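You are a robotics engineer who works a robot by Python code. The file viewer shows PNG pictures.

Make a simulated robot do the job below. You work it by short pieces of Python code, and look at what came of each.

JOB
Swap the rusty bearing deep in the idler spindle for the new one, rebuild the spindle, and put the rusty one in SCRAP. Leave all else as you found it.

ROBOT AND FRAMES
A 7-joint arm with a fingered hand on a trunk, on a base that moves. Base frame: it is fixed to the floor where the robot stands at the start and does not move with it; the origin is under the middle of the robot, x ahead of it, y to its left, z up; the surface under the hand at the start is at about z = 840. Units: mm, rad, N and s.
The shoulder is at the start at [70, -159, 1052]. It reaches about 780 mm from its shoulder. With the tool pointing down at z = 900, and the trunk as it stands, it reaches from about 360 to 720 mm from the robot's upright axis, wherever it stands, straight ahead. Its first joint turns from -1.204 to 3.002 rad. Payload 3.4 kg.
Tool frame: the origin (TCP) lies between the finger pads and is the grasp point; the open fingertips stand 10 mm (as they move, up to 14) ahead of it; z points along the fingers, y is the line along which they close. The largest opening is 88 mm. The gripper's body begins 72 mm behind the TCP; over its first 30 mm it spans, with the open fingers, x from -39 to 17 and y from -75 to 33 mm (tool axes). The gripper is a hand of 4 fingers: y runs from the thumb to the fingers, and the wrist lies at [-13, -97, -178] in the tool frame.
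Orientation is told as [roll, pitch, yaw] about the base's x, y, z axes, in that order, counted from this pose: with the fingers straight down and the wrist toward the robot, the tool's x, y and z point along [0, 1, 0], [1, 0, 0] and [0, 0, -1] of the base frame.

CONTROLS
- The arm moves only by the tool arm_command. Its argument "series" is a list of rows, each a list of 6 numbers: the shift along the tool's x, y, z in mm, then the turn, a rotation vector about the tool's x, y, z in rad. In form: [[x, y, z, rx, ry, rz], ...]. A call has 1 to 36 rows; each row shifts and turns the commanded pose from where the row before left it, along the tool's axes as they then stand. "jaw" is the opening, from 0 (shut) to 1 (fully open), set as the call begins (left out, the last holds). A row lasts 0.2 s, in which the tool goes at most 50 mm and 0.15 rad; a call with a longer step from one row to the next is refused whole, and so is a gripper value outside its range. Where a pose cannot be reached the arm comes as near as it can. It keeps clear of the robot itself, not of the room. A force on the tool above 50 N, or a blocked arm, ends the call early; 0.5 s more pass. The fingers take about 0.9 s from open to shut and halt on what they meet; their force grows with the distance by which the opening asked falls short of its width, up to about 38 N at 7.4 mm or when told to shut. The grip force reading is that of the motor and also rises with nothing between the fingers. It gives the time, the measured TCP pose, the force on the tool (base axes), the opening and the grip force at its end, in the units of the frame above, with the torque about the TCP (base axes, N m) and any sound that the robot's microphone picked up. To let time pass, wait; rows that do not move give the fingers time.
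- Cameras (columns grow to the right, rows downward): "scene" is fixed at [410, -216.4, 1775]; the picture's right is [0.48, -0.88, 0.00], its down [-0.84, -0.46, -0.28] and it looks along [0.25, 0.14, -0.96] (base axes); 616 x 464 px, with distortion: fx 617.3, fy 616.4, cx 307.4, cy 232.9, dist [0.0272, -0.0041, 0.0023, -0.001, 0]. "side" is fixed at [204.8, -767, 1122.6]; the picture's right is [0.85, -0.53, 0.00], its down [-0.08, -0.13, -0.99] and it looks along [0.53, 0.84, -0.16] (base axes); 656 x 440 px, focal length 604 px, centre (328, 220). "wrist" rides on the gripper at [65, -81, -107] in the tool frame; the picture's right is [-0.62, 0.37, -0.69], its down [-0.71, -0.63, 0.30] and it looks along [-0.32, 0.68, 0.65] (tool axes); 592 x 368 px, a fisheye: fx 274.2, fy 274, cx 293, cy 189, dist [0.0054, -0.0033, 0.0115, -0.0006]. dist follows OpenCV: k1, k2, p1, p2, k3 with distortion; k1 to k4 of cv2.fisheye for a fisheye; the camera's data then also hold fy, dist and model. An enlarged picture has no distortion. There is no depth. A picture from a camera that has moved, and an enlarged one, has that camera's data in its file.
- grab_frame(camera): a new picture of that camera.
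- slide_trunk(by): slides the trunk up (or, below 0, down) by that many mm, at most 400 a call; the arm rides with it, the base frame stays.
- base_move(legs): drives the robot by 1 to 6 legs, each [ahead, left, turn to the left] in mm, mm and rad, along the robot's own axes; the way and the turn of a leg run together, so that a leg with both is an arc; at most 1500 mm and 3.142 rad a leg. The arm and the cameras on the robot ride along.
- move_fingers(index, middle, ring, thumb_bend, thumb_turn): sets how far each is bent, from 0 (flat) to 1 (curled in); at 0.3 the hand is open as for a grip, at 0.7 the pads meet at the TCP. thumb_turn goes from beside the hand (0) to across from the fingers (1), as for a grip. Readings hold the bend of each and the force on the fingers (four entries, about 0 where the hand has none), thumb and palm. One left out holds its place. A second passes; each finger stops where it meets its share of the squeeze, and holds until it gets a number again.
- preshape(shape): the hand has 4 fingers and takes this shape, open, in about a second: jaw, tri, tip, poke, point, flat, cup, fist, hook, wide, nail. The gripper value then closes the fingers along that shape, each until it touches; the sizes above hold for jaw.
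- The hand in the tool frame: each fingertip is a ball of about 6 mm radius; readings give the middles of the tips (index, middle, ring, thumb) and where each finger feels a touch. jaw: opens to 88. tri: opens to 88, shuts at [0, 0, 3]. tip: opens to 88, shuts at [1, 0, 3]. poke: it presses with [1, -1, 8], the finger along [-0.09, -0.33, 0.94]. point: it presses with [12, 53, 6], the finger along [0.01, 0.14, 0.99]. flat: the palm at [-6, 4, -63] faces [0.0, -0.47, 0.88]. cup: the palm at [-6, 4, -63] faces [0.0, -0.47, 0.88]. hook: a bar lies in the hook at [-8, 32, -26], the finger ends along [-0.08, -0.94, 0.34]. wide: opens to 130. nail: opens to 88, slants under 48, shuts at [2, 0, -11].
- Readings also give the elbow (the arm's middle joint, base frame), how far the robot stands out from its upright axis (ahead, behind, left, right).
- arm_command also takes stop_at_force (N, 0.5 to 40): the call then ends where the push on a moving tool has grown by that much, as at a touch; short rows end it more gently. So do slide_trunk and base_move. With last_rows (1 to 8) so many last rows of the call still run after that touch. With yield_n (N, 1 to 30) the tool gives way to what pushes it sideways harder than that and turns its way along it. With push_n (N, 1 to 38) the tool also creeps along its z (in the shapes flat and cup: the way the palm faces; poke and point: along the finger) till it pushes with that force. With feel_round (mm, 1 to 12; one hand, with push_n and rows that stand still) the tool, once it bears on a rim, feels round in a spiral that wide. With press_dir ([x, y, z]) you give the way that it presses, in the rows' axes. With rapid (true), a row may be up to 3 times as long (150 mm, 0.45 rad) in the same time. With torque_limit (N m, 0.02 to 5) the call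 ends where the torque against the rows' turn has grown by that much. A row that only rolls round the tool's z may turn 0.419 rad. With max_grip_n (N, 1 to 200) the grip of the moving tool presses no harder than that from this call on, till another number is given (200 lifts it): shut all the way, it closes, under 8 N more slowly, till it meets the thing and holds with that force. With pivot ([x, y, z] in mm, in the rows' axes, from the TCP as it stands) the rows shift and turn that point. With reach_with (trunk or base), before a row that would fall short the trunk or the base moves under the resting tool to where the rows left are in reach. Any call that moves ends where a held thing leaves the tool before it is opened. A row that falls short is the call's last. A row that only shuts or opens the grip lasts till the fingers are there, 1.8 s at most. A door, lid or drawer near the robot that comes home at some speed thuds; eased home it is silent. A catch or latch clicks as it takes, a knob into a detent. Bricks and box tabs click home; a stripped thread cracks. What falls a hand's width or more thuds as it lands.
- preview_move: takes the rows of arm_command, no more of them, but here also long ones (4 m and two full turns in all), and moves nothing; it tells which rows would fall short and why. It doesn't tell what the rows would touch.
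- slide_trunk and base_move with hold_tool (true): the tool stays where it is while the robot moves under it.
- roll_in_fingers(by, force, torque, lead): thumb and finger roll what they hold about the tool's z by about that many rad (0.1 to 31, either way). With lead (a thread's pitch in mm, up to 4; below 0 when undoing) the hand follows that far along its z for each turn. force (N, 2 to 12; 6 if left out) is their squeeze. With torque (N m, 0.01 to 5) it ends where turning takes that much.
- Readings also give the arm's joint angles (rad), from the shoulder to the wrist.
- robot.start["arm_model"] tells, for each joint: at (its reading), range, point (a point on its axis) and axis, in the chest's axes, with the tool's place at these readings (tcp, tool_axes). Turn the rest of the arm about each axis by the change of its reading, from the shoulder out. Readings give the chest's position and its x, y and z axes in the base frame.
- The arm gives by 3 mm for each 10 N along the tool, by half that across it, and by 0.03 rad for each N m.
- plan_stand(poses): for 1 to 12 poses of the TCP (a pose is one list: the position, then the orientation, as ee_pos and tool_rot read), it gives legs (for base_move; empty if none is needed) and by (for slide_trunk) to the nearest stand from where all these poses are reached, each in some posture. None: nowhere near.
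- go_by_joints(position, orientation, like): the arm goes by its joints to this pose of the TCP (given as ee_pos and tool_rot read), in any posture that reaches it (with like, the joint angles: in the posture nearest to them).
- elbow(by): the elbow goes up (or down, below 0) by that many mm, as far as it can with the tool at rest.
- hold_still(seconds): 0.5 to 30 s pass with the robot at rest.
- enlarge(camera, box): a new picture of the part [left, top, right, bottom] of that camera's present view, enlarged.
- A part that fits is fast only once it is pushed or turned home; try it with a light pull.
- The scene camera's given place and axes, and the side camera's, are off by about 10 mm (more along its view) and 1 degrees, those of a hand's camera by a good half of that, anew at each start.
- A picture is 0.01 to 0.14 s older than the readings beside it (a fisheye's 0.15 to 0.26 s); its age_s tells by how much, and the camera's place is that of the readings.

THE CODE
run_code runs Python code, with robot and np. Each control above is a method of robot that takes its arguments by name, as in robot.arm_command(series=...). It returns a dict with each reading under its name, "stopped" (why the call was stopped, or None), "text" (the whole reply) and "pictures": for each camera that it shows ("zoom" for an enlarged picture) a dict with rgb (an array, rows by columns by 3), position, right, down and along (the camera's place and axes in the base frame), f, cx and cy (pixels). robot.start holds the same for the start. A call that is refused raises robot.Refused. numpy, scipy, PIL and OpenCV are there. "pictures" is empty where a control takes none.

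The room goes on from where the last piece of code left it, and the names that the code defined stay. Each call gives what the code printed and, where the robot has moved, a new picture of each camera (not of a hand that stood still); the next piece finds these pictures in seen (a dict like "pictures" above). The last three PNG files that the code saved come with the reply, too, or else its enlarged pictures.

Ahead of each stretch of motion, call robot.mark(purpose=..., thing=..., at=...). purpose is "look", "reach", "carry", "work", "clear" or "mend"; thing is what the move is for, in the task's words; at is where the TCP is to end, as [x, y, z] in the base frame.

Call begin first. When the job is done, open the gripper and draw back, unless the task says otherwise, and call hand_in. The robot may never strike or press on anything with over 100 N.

Request:
begin()

```text
The code runs in /workdir/runs/start0.
time: 0.0
ee_pos: [455.6, 39.5, 1119.4]
tool_rot: [-0.001, 0.0, 0.0]
contact_force: [-0.5, -0.2, 0.3]
moment: [-0.02, 0.01, -0.01]
opening: 87.6
grasp_force: 0.0
shape: jaw
bend: [0.3, 0.3, 0.3, 0.3, 0.97]
finger forces: [0.0, 0.0, 0.1, 0.1, 0.0, 0.0]
fingertips: [[6.0, 49.7, 2.3], [-8.7, 50.4, 3.3], [-22.3, 49.7, 0.0], [0.3, -50.4, 1.6]]
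joint angles: [2.585, 0.356, 1.204, 1.691, 1.895, 1.311, -1.911]
elbow: [223.2, -230.4, 1274.8]
trunk travel left (down, up): [-675.0, 165.0]
robot x, y, heading: [-0.2, 0.2, 0.002]
stands out: [520.0, 225.0, 226.0, 299.0]
chest position: [0.3, -0.3, 1053.0]
chest axes: [[1.0, 0.0, -0.0004], [0.0, 1.0, 0.0007], [0.0004, -0.0007, 1.0]]
at 0 s; pictures: scene, wrist, side
```

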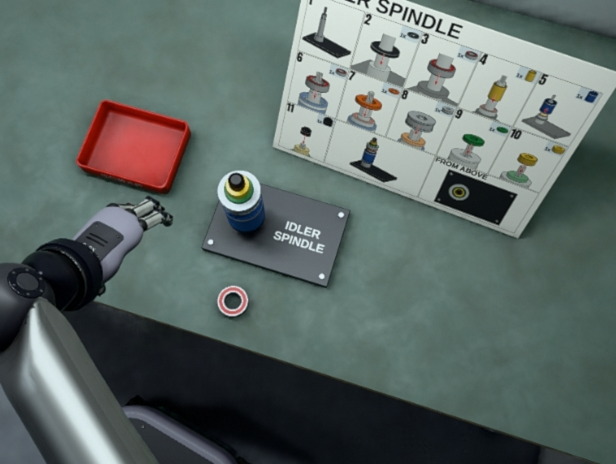

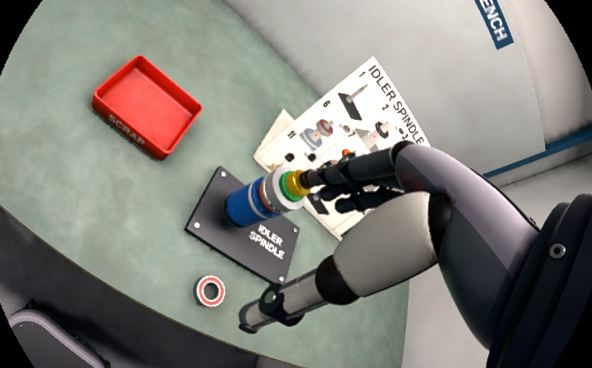

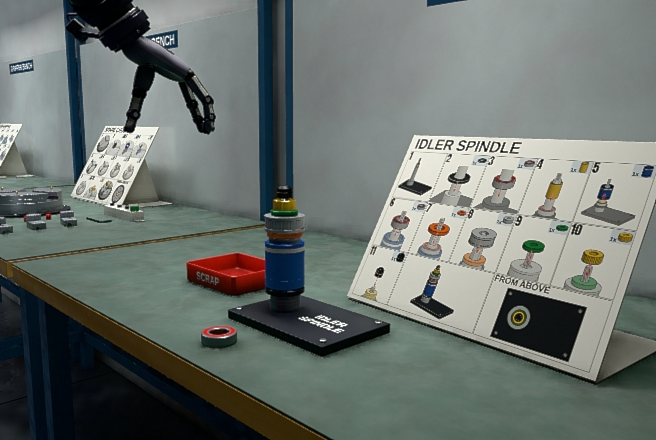

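```python
from PIL import Image
import json
def save(p,name):
    Image.fromarray(p['rgb']).save(name)
r=robot.enlarge(camera='side',box=[235,175,335,325]); save(r['pictures']['zoom'],'a.png'); z1=r['pictures']['zoom']
print(r['text'])
r=robot.enlarge(camera='side',box=[360,130,656,390]); save(r['pictures']['zoom'],'b.png')
r=robot.enlarge(camera='scene',box=[270,0,616,240]); save(r['pictures']['zoom'],'c.png')
print({k:v for k,v in z1.items() if k!='rgb'}, z1['rgb'].shape)
print(robot.start.keys())
print(robot.start['arm_model'])
for k,p in robot.start['pictures'].items(): print(k,{a:b for a,b in p.items() if a!='rgb'})
```

```text
2.93 times; it has an f, cx and cy of its own
{'position': array([ 204.8, -767. , 1122.6]), 'right': array([ 0.8457, -0.5337,  0.    ]), 'down': array([-0.0837, -0.1326, -0.9876]), 'along': array([ 0.5271,  0.8352, -0.1568]), 'f': 1773.0, 'cx': 454.1, 'cy': 132.0, 'age_s': 0.086} (440, 656, 3)
dict_keys(['stopped', 'text', 'time', 'ee_pos', 'tool_rot', 'contact_force', 'moment', 'opening', 'grasp_force', 'shape', 'bend', 'finger forces', 'fingertips', 'joint angles', 'elbow', 'trunk travel left (down, up)', 'robot x, y, heading', 'stands out', 'chest position', 'chest axes', 'pictures', 'arm_model'])
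{'at': [2.58483, 0.35517, 1.2041, 1.69192, 1.89595, 1.31092, -1.91166], 'range': [[-1.15192, 2.96706], [-0.40143, 2.56563], [-2.56563, 2.56563], [0.03491, 2.51327], [-2.86234, 2.86234], [-2.00713, 2.00713], [-3.00197, 3.00197]], 'point': [[69.5, -91.4, 0.4], [69.5, -158.1, 0.4], [111.1, -187.2, 67.2], [221.6, -230.2, 225.6], [275.9, -151.8, 247.5], [357.9, 29.2, 245.3], [391.0, 29.2, 201.4]], 'axis': [[0.0, -1.0, 0.0007], [0.8492, -0.0004, -0.5281], [0.4951, -0.3472, 0.7964], [-0.7269, 0.3366, 0.5986], [0.4126, 0.9108, -0.0111], [-0.7524, 0.3339, -0.5678], [0.6022, -0.0005, -0.7984]], 'slides': [False, False, False, False, False, False, False], 'tcp': [454.9, 41.7, 67.5], 'tool_axes': [[0.0001, 1.0, -0.0006], [1.0, -0.0001, 0.0005], [0.0005, -0.0006, -1.0]]}
scene {'position': array([ 410. , -216.4, 1775. ]), 'right': array([ 0.4811, -0.8766,  0.    ]), 'down': array([-0.8413, -0.4617, -0.2812]), 'along': array([ 0.2465,  0.1353, -0.9596]), 'f': 617.3, 'cx': 307.4, 'cy': 232.9, 'fy': 616.4, 'dist': array([ 0.0272, -0.0041,  0.0023, -0.001 ,  0.    ]), 'model': 'radial', 'age_s': 0.085}
wrist {'position': array([ 375.4,  104.8, 1226.1]), 'right': array([ 0.3681, -0.62  ,  0.6929]), 'down': array([-0.6298, -0.7145, -0.3047]), 'along': array([ 0.684 , -0.3241, -0.6535]), 'f': 274.2, 'cx': 293.0, 'cy': 189.0, 'fy': 274.0, 'dist': array([ 0.0054, -0.0033,  0.0115, -0.0006]), 'model': 'fisheye', 'age_s': 0.154}
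side {'position': array([ 204.8, -767. , 1122.6]), 'right': array([ 0.8457, -0.5337,  0.    ]), 'down': array([-0.0837, -0.1326, -0.9876]), 'along': array([ 0.5271,  0.8352, -0.1568]), 'f': 604.4, 'cx': 328.0, 'cy': 220.0, 'age_s': 0.086}
at 0 s; pictures: a.png, b.png, c.png
```

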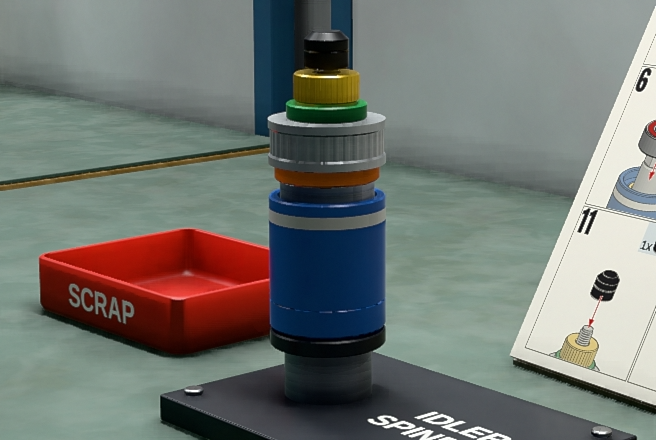

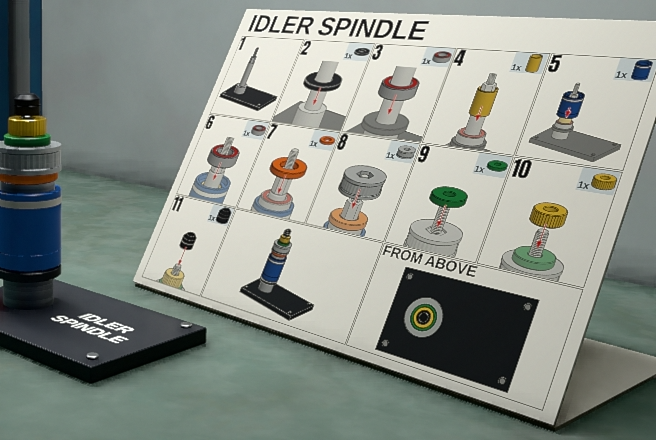

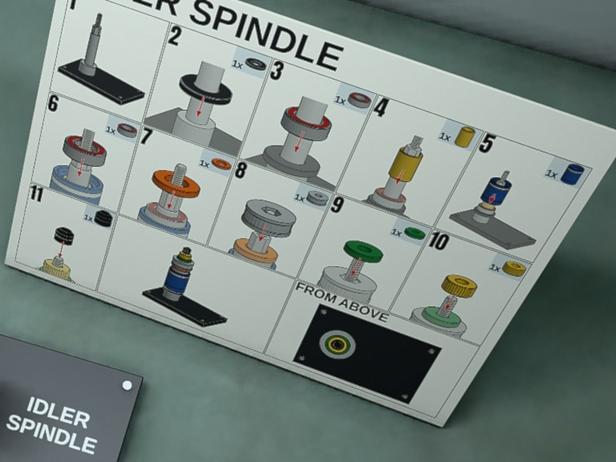

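```python
def zoom(cam,box):
    return robot.enlarge(camera=cam,box=box)['pictures']['zoom']
def tile(ims,name,cols=2,scale=1):
    ims=[Image.fromarray(i) if isinstance(i,np.ndarray) else i for i in ims]
    w=max(i.width for i in ims);h=max(i.height for i in ims)
    rows=(len(ims)+cols-1)//cols
    T=Image.new('RGB',(w*cols,h*rows))
    for k,i in enumerate(ims): T.paste(i,((k%cols)*w,(k//cols)*h))
    if scale!=1: T=T.resize((int(T.width*scale),int(T.height*scale)),Image.LANCZOS)
    T.save(name)
tile([zoom('scene',b)['rgb'] for b in ([290,0,392,77],[360,10,462,87],[410,30,512,107],[470,55,572,132])],'a.png')
tile([zoom('scene',b)['rgb'] for b in ([280,50,382,127],[345,80,447,157],[430,110,532,187],[270,95,372,172])],'b.png')
tile([zoom('side',b)['rgb'] for b in ([390,145,500,219],[480,150,590,224],[545,155,655,229],[375,195,485,269],[455,210,565,284],[535,220,645,294])],'c.png')
```

```text
at 0 s; pictures: a.png, b.png, c.png
```

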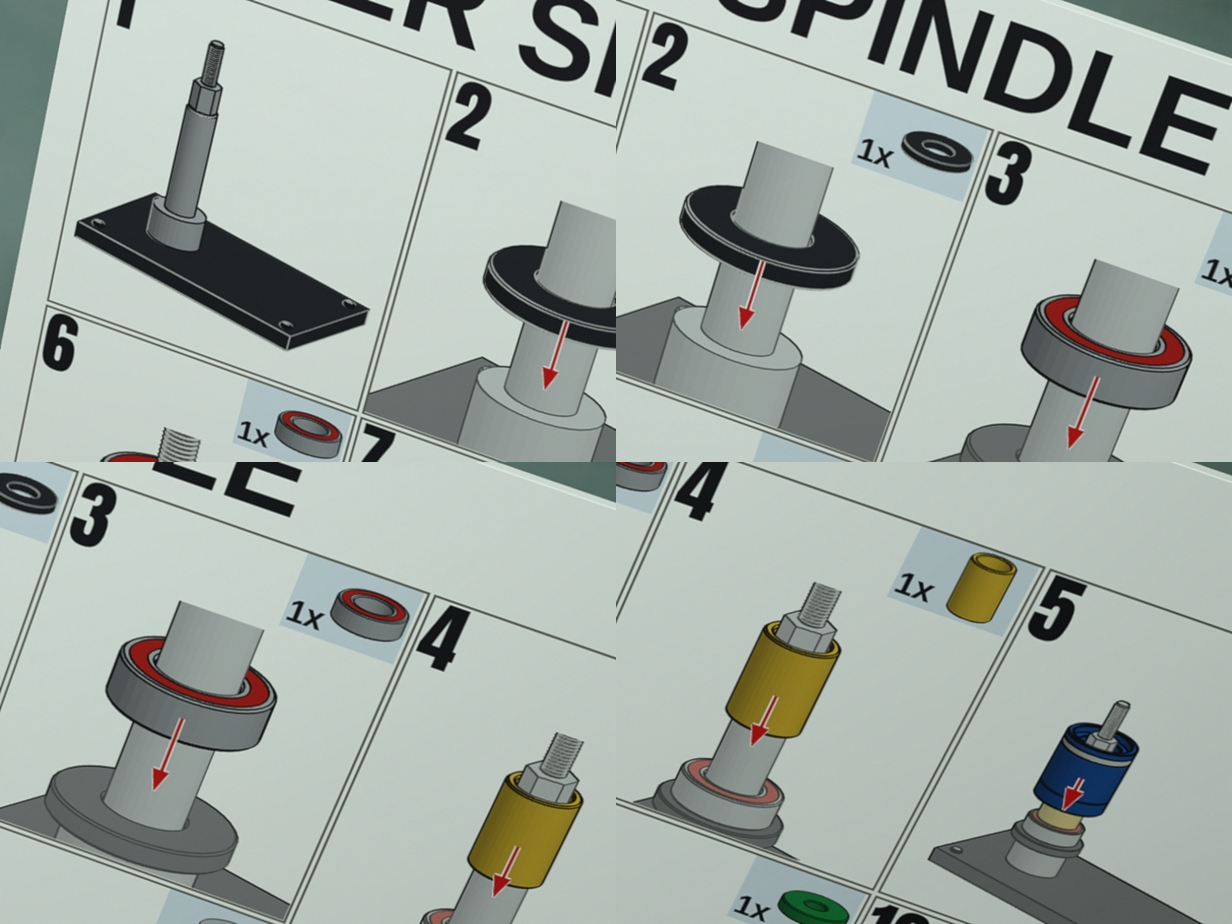

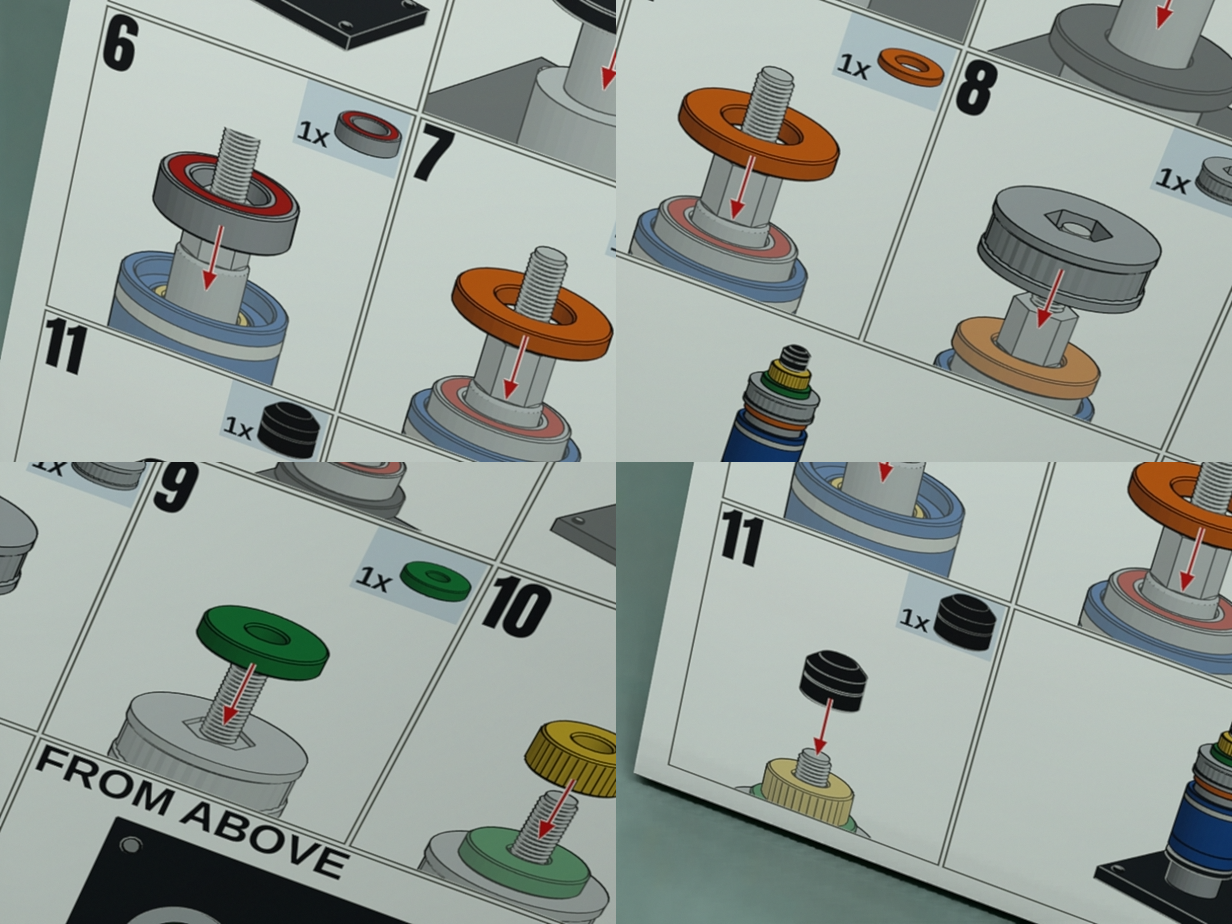

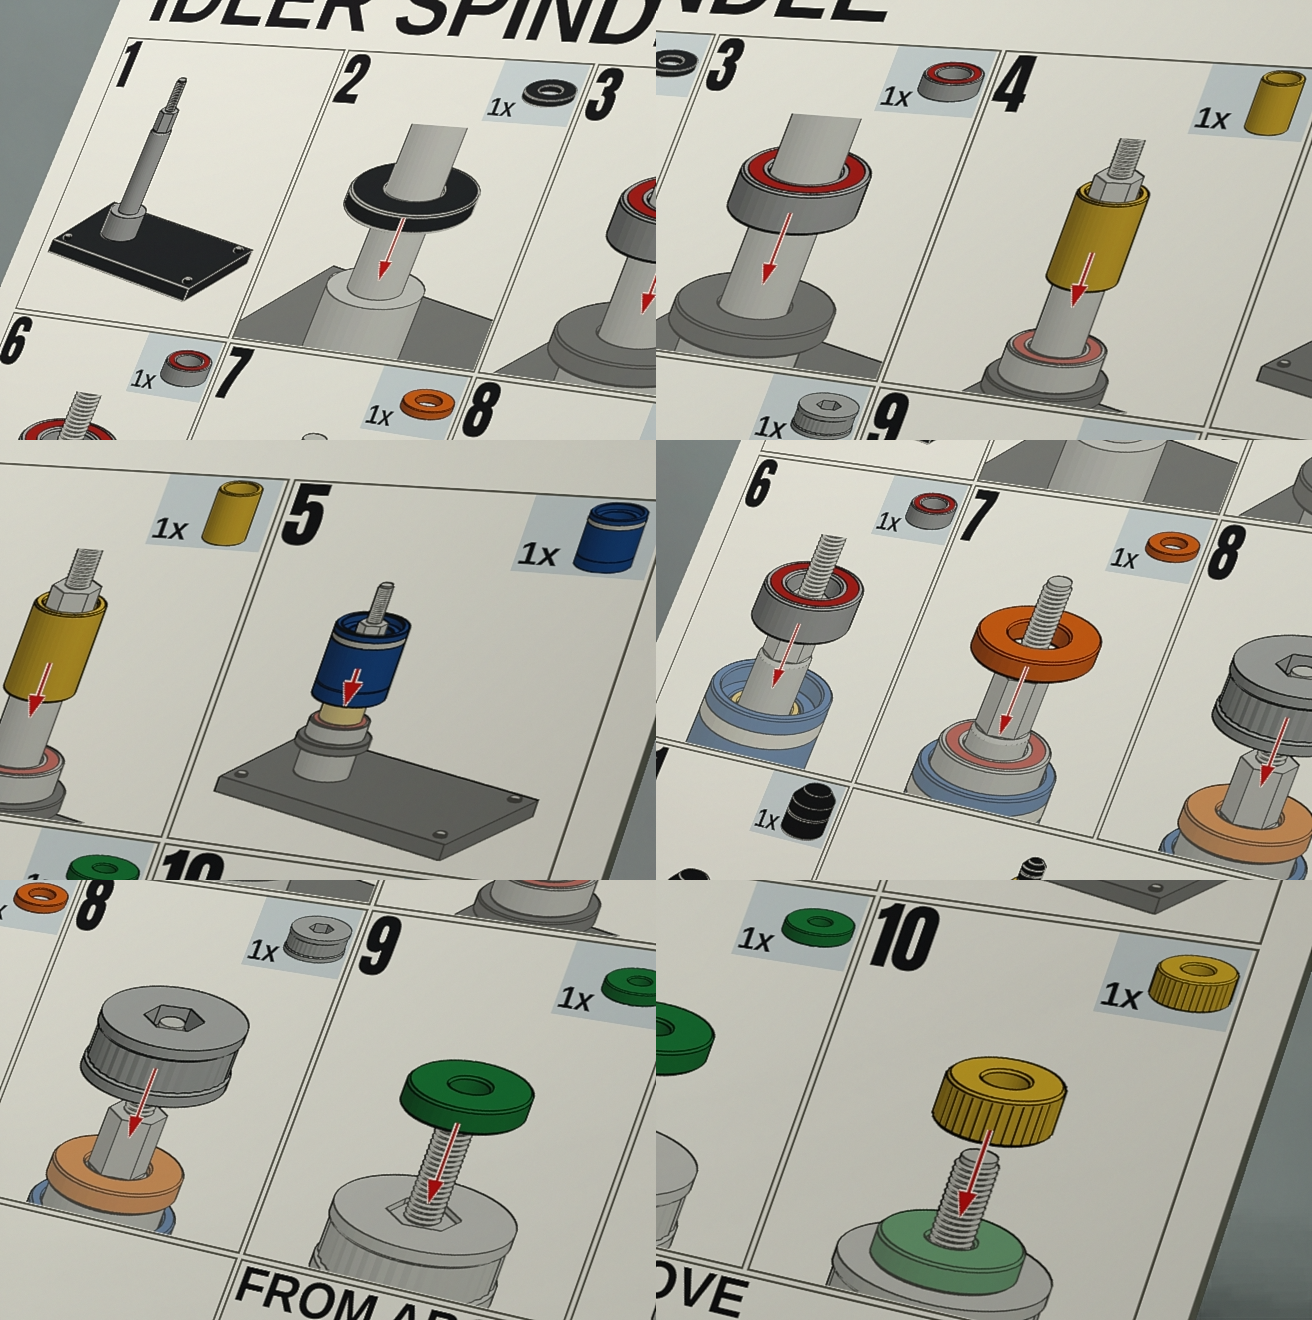

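```python
import time
Z={}
Z['s_top']=zoom('side',[235,178,345,252]); Z['s_mid']=zoom('side',[235,245,345,319]);Z['s_new']=zoom('side',[170,300,280,374]);Z['s_pl']=zoom('side',[220,270,400,390])
tile([Z[k]['rgb'] for k in ('s_top','s_mid','s_new','s_pl')],'a.png')
Z['c_top']=zoom('scene',[190,162,292,239]); Z['c_new']=zoom('scene',[183,262,285,339]); Z['c_pl']=zoom('scene',[185,160,365,295]); Z['c_tray']=zoom('scene',[60,85,210,198])
tile([Z[k]['rgb'] for k in ('c_top','c_new','c_pl','c_tray')],'b.png')
Z['w_top']=zoom('wrist',[210,150,330,240]);Z['w_new']=zoom('wrist',[160,255,260,325]);Z['w_pl']=zoom('wrist',[170,150,330,300]);Z['w_tray']=zoom('wrist',[70,45,230,170])
tile([Z[k]['rgb'] for k in ('w_top','w_new','w_pl','w_tray')],'c.png')
for k,p in Z.items(): print(k,p['rgb'].shape,p['f'],p['cx'],p['cy'],p['along'])
```

```text
s_top (440, 656, 3) 3594.0 553.9 249.7 [ 0.5271  0.8352 -0.1568]
s_mid (440, 656, 3) 3594.0 553.9 -148.6 [ 0.5271  0.8352 -0.1568]
s_new (440, 656, 3) 3594.0 940.4 -475.7 [ 0.5271  0.8352 -0.1568]
s_pl (440, 656, 3) 2202.9 393.6 -180.9 [ 0.5271  0.8352 -0.1568]
c_top (462, 616, 3) 3700.1 705.5 425.4 [ 0.2465  0.1353 -0.9596]
c_new (462, 616, 3) 3704.0 747.3 -174.4 [ 0.2465  0.1353 -0.9596]
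c_pl (462, 616, 3) 2109.9 418.3 249.5 [ 0.2465  0.1353 -0.9596]
c_tray (462, 616, 3) 2523.4 1009.6 604.8 [ 0.2465  0.1353 -0.9596]
w_top (592, 592, 3) 1305.1 412.4 265.4 [ 0.684  -0.3241 -0.6535]
w_new (592, 592, 3) 1298.4 751.6 -248.9 [ 0.684  -0.3241 -0.6535]
w_pl (592, 592, 3) 903.8 462.0 156.8 [ 0.684  -0.3241 -0.6535]
w_tray (592, 592, 3) 616.1 736.0 555.5 [ 0.684  -0.3241 -0.6535]
at 0 s; pictures: a.png, b.png, c.png
```

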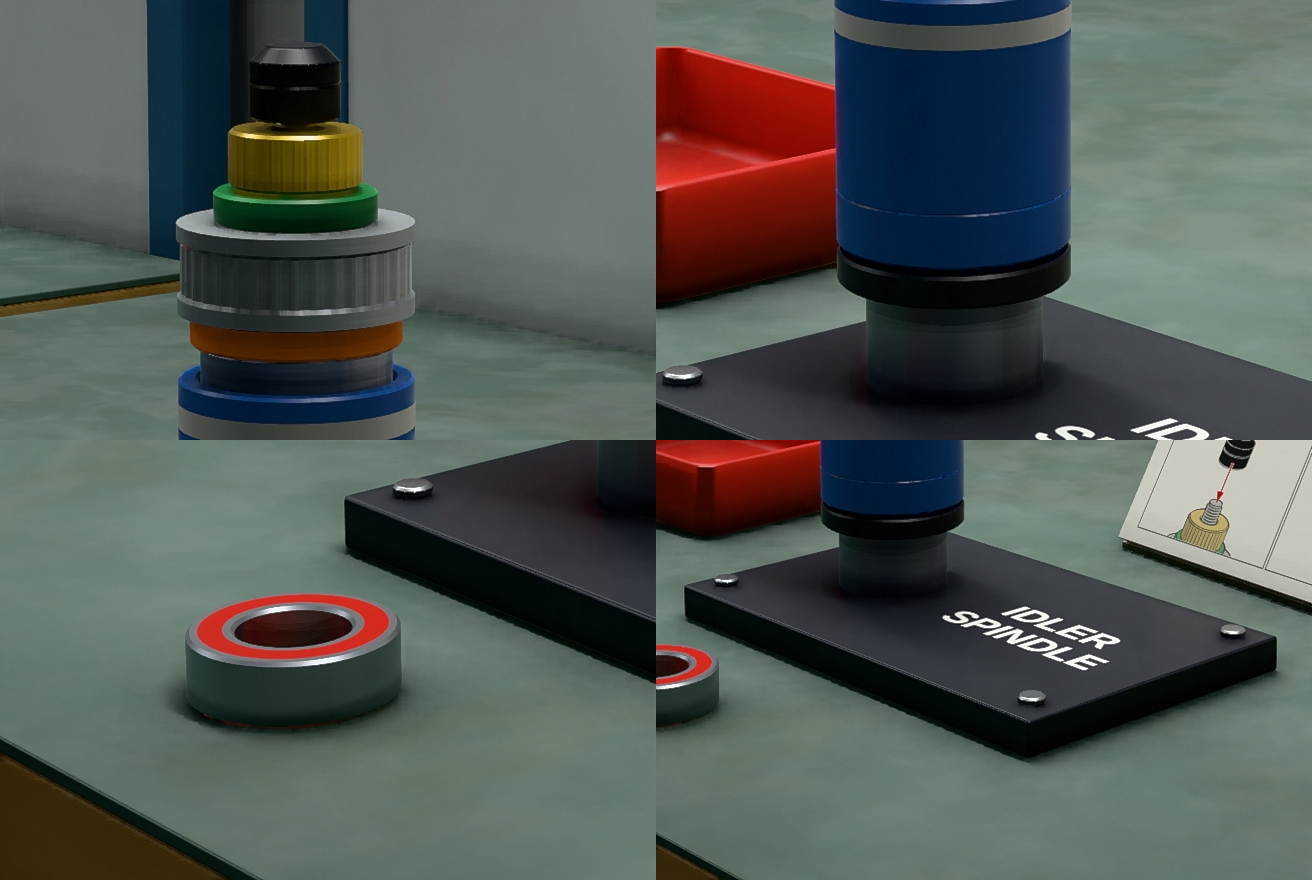

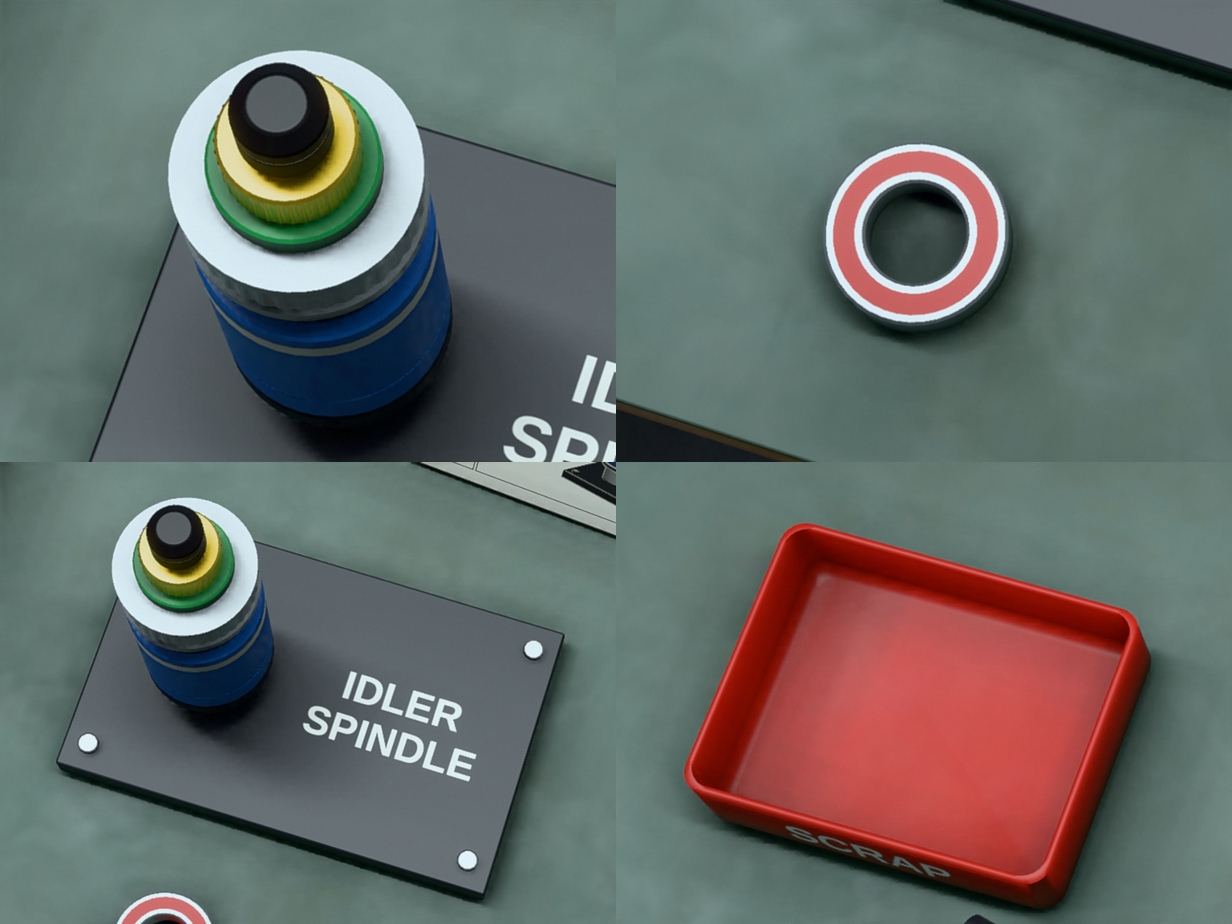

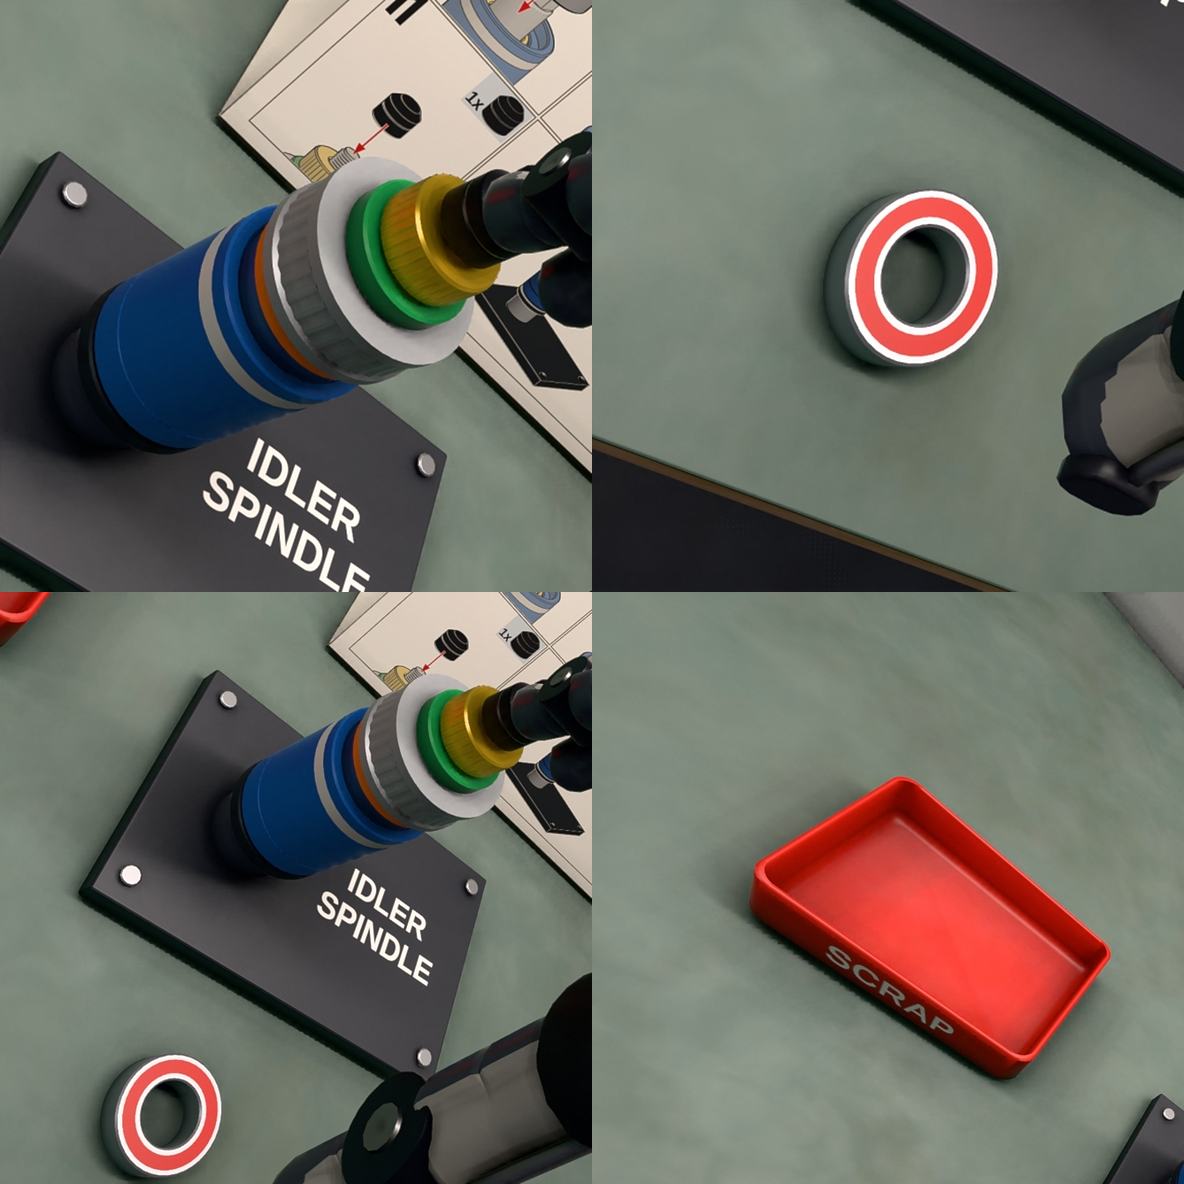

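```python
import cv2
from scipy.spatial.transform import Rotation as Rot
from scipy.optimize import least_squares
def Rcam(p): 
    M=np.array([p['right'],p['down'],p['along']],float).T
    u,s,vt=np.linalg.svd(M); return u@vt
def ray(p,u,v):
    d=Rcam(p)@np.array([(u-p['cx'])/p['f'],(v-p['cy'])/p['f'],1]); return np.array(p['position'],float),d/np.linalg.norm(d)
def tri(rays):
    A=np.zeros((3,3));b=np.zeros(3)
    for o,d in rays:
        M=np.eye(3)-np.outer(d,d);A+=M;b+=M@o
    x=np.linalg.solve(A,b)
    return x,[round(float(np.linalg.norm(np.cross(x-o,d))),1) for o,d in rays]
def onz(r,z):
    o,d=r; return o+d*(z-o[2])/d[2]
np.set_printoptions(precision=2,suppress=True,linewidth=150)
obs={'FL':[('c_pl',88,281),('s_pl',70,138),('w_pl',131,283)],
'BR':[('c_pl',533,188),('s_pl',577,189),('w_pl',472,294)],
'FR':[('c_pl',467,398),('s_pl',376,255),('w_pl',424,464)],
'new':[('c_new',301,233),('s_new',293,187),('w_new',330,277)],
'cap':[('c_top',276,103),('s_top',295,46)],
'pul':[('c_top',296,171),('s_top',296,224),('w_top',395,260)],
}
for k,o in obs.items():
    rs=[ray(Z[a],u,v) for a,u,v in o]
    print(k,tri(rs),[tri([rs[i],rs[j]])[0] for i in range(len(rs)) for j in range(i)])
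for k in ('c_pl','w_top'): print({a:b for a,b in Z[k].items() if a!='rgb'})
Z['s_hand']=zoom('side',[110,60,230,141]);Z['c_hand']=zoom('scene',[100,170,202,247])
tile([Z['s_hand']['rgb'],Z['c_hand']['rgb']],'a.png')
```

```text
FL (array([556.72,  32.47, 856.28]), [6.0, 3.1, 4.7]) [array([559.56,  38.83, 852.3 ]), array([555.97,  31.91, 863.48]), array([553.56,  28.57, 856.44])]
BR (array([ 693.36, -124.39,  855.91]), [6.6, 3.1, 5.7]) [array([ 698.39, -117.81,  850.03]), array([ 689.9 , -122.72,  864.82]), array([ 690.31, -129.25,  855.85])]
FR (array([ 591.61, -144.19,  855.84]), [6.9, 3.1, 5.8]) [array([ 596.17, -137.78,  849.97]), array([ 589.4 , -142.07,  865.14]), array([ 588.34, -149.42,  855.65])]
new (array([493.51, -43.87, 854.23]), [7.0, 2.9, 5.4]) [array([496.92, -37.74, 849.73]), array([493.12, -43.27, 862.64]), array([489.95, -48.16, 854.06])]
cap (array([ 617.97,    3.67, 1034.49]), [1.2, 1.2]) [array([ 617.97,    3.67, 1034.49])]
pul (array([615.54,  -0.98, 993.66]), [4.7, 2.7, 4.1]) [array([618.28,   4.46, 990.54]), array([614.55,  -1.19, 997.96]), array([613.21,  -4.5 , 993.17])]
{'position': array([ 410. , -216.4, 1775. ]), 'right': array([ 0.48, -0.88,  0.  ]), 'down': array([-0.84, -0.46, -0.28]), 'along': array([ 0.25,  0.14, -0.96]), 'f': 2109.9, 'cx': 418.3, 'cy': 249.5, 'age_s': 0.085}
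{'position': array([ 375.4,  104.8, 1226.1]), 'right': array([ 0.37, -0.62,  0.69]), 'down': array([-0.63, -0.71, -0.3 ]), 'along': array([ 0.68, -0.32, -0.65]), 'f': 1305.1, 'cx': 412.4, 'cy': 265.4, 'age_s': 0.154}
at 0 s; pictures: a.png
```

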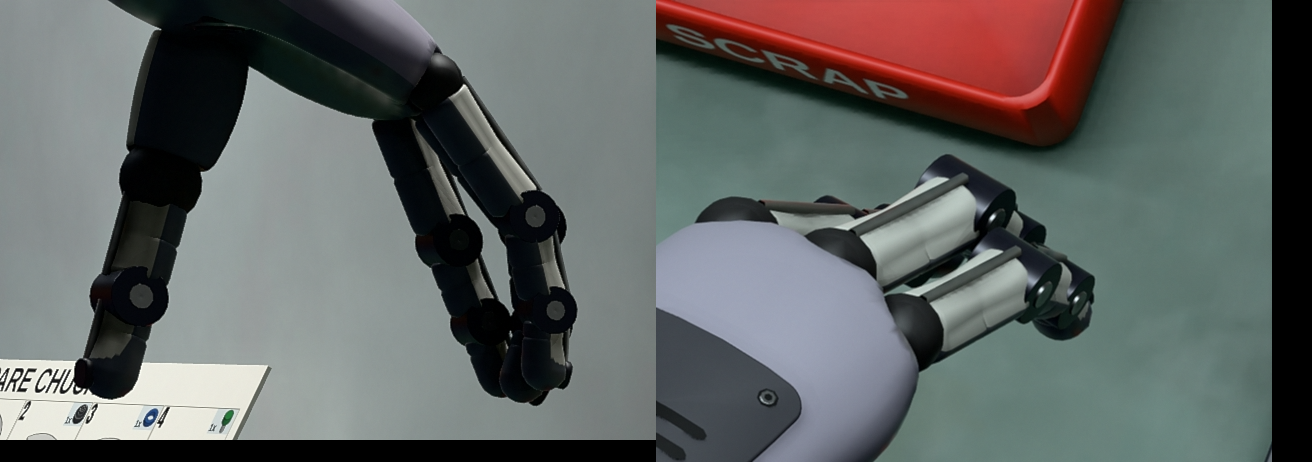

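```python
R0=np.array([[0,1,0],[1,0,0],[0,0,-1.]]).T
def Rtool(rpy): return Rot.from_euler('xyz',rpy).as_matrix()@R0
def rpy_of(R): return Rot.from_matrix(R@R0.T).as_euler('xyz')
def camname(p):
    pos=np.array(p['position'])
    if np.linalg.norm(pos-[410,-216.4,1775])<1: return 'scene'
    if np.linalg.norm(pos-[204.8,-767,1122.6])<1: return 'side'
    return 'wrist'
CAL={'scene':np.zeros(6),'side':np.zeros(6),'wrist':np.zeros(6)}
def campose(p,cal=None):
    d=(cal or CAL)[camname(p)]; R=Rcam(p)
    return np.array(p['position'],float)+R@d[:3], R@Rot.from_rotvec(d[3:]).as_matrix()
def proj(p,X,cal=None):
    o,R=campose(p,cal); Y=(np.atleast_2d(X)-o)@R
    if p.get('model')=='fisheye':
        r=np.hypot(Y[:,0],Y[:,1]);t=np.arctan2(r,Y[:,2]);k=p['dist'];td=t*(1+k[0]*t**2+k[1]*t**4+k[2]*t**6+k[3]*t**8)
        uv=np.c_[p['cx']+p['f']*td*Y[:,0]/r,p['cy']+p['fy']*td*Y[:,1]/r]
    elif p.get('model')=='radial':
        uv=cv2.projectPoints(Y,np.zeros(3),np.zeros(3),np.array([[p['f'],0,p['cx']],[0,p['fy'],p['cy']],[0,0,1]]),np.array(p['dist']))[0][:,0]
    else: uv=np.c_[p['cx']+p['f']*Y[:,0]/Y[:,2],p['cy']+p['f']*Y[:,1]/Y[:,2]]
    return uv if np.ndim(X)>1 else uv[0]
def ray(p,u,v):
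    o,R=campose(p)
    if p.get('model')=='radial':
        x,y=cv2.undistortPoints(np.array([[[u,v]]],float),np.array([[p['f'],0,p['cx']],[0,p['fy'],p['cy']],[0,0,1]]),np.array(p['dist']))[0,0]
    elif p.get('model')=='fisheye':
        x,y=cv2.fisheye.undistortPoints(np.array([[[u,v]]],float),np.array([[p['f'],0,p['cx']],[0,p['fy'],p['cy']],[0,0,1]]),np.array(p['dist']))[0,0]
    else: x,y=(u-p['cx'])/p['f'],(v-p['cy'])/p['f']
    d=R@np.array([x,y,1]); return o,d/np.linalg.norm(d)
def tipsW(r): return np.array(r['ee_pos'])+np.array(r['fingertips'])@Rtool(r['tool_rot']).T
S=robot.start
T=tipsW(S);print(T)
print(proj(Z['s_hand'],T),proj(Z['c_hand'],T))
Z['w_th']=zoom('wrist',[220,270,320,360]);Z['w_fi']=zoom('wrist',[285,145,385,225])
print(proj(Z['w_th'],T),proj(Z['w_fi'],T))
def gam(im,g=0.55): return (255*(im/255.)**g).astype(np.uint8)
Z['s_h2']=zoom('side',[115,80,225,154])
print(proj(Z['s_h2'],T))
def drawtips(p,T,g=0.55):
    im=gam(p['rgb'],g).copy();o,R=campose(p)
    for t in T:
        uv=proj(p,t);rr=6*p['f']/((t-o)@R[:,2])
        cv2.circle(im,(int(uv[0]*16),int(uv[1]*16)),int(rr*16),(255,255,0),1,cv2.LINE_AA,4)
    return im
tile([drawtips(Z[k],T) for k in('s_h2','c_hand','w_th','w_fi')],'a.png')
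```

```text
[[ 505.3    45.5  1117.09]
 [ 506.     30.8  1116.11]
 [ 505.3    17.2  1119.42]
 [ 405.2    39.8  1117.8 ]]
[[482.87 369.64]
 [506.39 373.92]
 [523.05 360.78]
 [ 87.47 368.25]] [[257.49 291.36]
 [327.29 326.05]
 [383.04 357.78]
 [-22.02 771.19]]
[[ 502.58 -464.99]
 [ 564.51 -387.  ]
 [ 639.81 -320.42]
 [ 144.03  321.46]] [[ 123.95  266.21]
 [ 194.38  354.9 ]
 [ 280.    430.6 ]
 [-283.76 1160.49]]
[[497.52 285.7 ]
 [523.28 290.38]
 [541.51 275.99]
 [ 64.72 284.17]]
at 0 s; pictures: a.png
```

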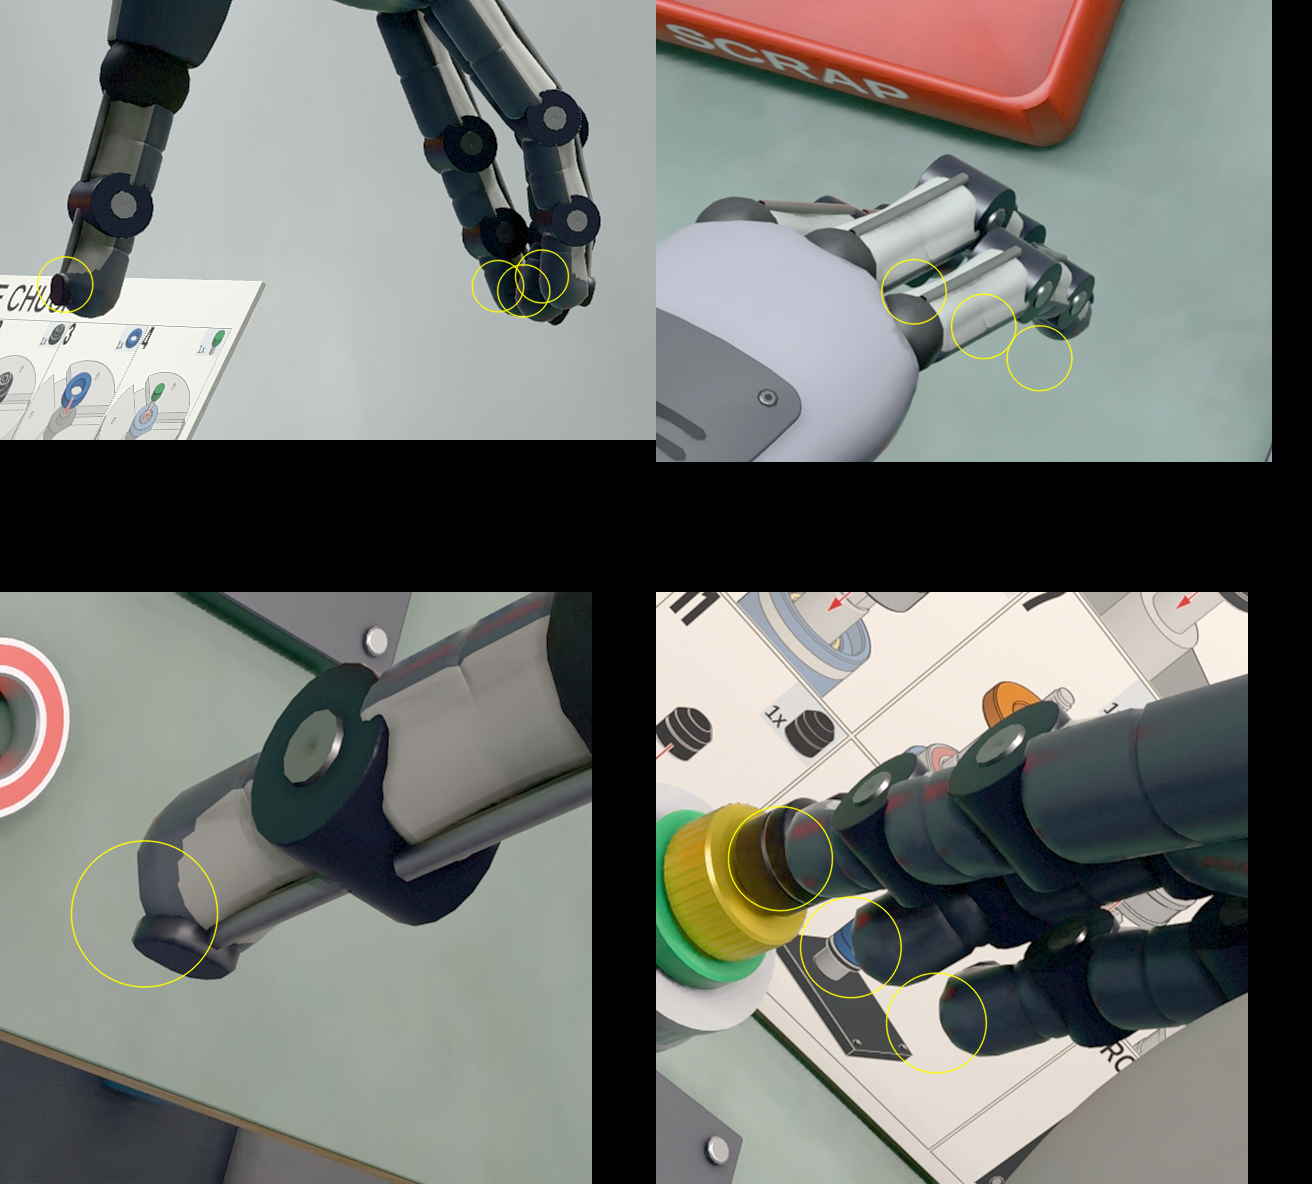

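```python
KN=[(Z['s_h2'],T[3],(92,287),3),(Z['s_h2'],T[2],(567,280),3),(Z['s_h2'],T[0],(520,289),4),
(Z['c_hand'],T[2],(406,308),5),(Z['w_th'],T[3],(211,270),8),(Z['w_fi'],T[0],(180,260),5),(Z['w_fi'],T[1],(247,345),5),(Z['w_fi'],T[2],(334,416),5)]
OB={k:[(Z[a],(u,v),1.5) for a,u,v in o] for k,o in obs.items()}
OB['pul']=[(Z['c_top'],(296,171),2),(Z['s_top'],(296,224),2),(Z['w_top'],(395,260),6)]
OB['cap']=[(Z['c_top'],(276,103),2),(Z['s_top'],(295,46),2)]
def BA(verbose=True):
    names=list(OB); X0=np.array([tri([ray(p,*uv) for p,uv,s in OB[k]])[0] for k in names])
    def unpack(x): return {'scene':x[:6],'side':x[6:12],'wrist':x[12:18]},dict(zip(names,x[18:].reshape(-1,3)))
    def res(x):
        cal,P=unpack(x);r=[]
        for c,s in (('scene',1),('side',1),('wrist',.6)): r+=list(cal[c]/(s*np.array([6,6,10,.011,.011,.011])))
        for p,X,uv,s in KN: r+=list((proj(p,X,cal)-uv)/s)
        for k in names:
            for p,uv,s in OB[k]: r+=list((proj(p,P[k],cal)-uv)/s)
        r+=[(P['FL'][2]-P['BR'][2])/.2,(P['FL'][2]-P['FR'][2])/.2]
        r+=list((P['cap'][:2]-P['pul'][:2])/.4)
        for f in EXTRA: r+=list(f(cal,P))
        return np.array(r)
    x0=np.r_[CAL['scene'],CAL['side'],CAL['wrist'],X0.ravel()]
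    s=least_squares(res,x0,x_scale=np.r_[[1,1,1,.002,.002,.002]*3,np.ones(X0.size)])
    cal,P=unpack(s.x);CAL.update(cal)
    sd=np.sqrt(np.diag(np.linalg.inv(s.jac.T@s.jac)))
    if verbose:
        print('cost',s.cost,len(s.fun))
        for c in cal: print(c,cal[c][:3],np.degrees(cal[c][3:]))
        for i,k in enumerate(names): print(k,P[k],sd[18+3*i:21+3*i])
    return P,s
EXTRA=[]
P,s=BA();print(s.fun)
tile([drawtips(Z[k],T) for k in('s_h2','c_hand','w_th','w_fi')],'a.png')
sc=S['pictures']['scene']
for n,uv in dict(edge1=(78,302),edge2=(570,463),boardL=(273,147),boardR=(520,238),plFL=(202,250),plFR=(327,286),plBR=(350,209)).items(): print(n,onz(ray(sc,*uv),840))
for n,uv in dict(t1=(800-616,525-462),t2=(1137-616,612-462),t3=(1045-616,882-462),t4=(688-616,782-462)).items(): print(n,onz(ray(Z['c_tray'],*uv),875))
```

```text
cost 11.099840462657264 72
scene [ -1.2    1.96 -15.52] [-0.59  0.03 -0.19]
side [-2.39 -2.96 -1.86] [-0.14 -0.18 -0.19]
wrist [-6.19  2.72 -2.55] [ 0.36 -0.07 -0.46]
FL [548.91  32.7  855.04] [1.12 1.3  1.66]
BR [ 687.11 -124.35  855.  ] [1.82 1.71 1.67]
FR [ 585.08 -144.92  855.01] [1.43 1.64 1.66]
new [485.91 -44.47 853.49] [1.05 1.28 1.57]
cap [ 608.76    0.19 1035.89] [1.01 1.01 0.93]
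pul [608.7    0.25 992.34] [1.03 1.02 1.07]
[-0.2   0.33 -1.55 -0.93  0.05 -0.3  -0.4  -0.49 -0.19 -0.22 -0.28 -0.31 -1.72  0.76 -0.42  0.96 -0.18 -1.21  0.06 -0.09 -0.09 -0.22  0.63 -0.13
  0.11 -0.19  1.08  1.47 -0.38 -1.07 -0.33 -0.33 -1.03  0.59  0.59  0.02  0.32  0.61 -0.94 -0.15  0.29 -0.34 -0.24 -0.56 -0.01  0.51  0.14 -0.38
 -0.16 -0.32  0.1   0.44 -0.56  0.43 -0.23  0.38  0.91 -0.62 -0.22  0.06 -0.    0.    0.15  0.    0.1  -0.01  0.01 -0.05  0.2   0.15  0.15 -0.14]
edge1 [371.16 165.63 840.  ]
edge2 [ 521.26 -585.92  840.  ]
boardL [741.25  31.93 840.  ]
boardR [ 795.47 -390.07  840.  ]
plFL [533.45  42.35 840.  ]
plFR [ 578.23 -158.45  840.  ]
plBR [ 707.31 -130.83  840.  ]
t1 [667.38 303.64 875.  ]
t2 [700.33 165.39 875.  ]
t3 [586.71 136.15 875.  ]
t4 [554.39 279.69 875.  ]
at 0 s; pictures: a.png
```

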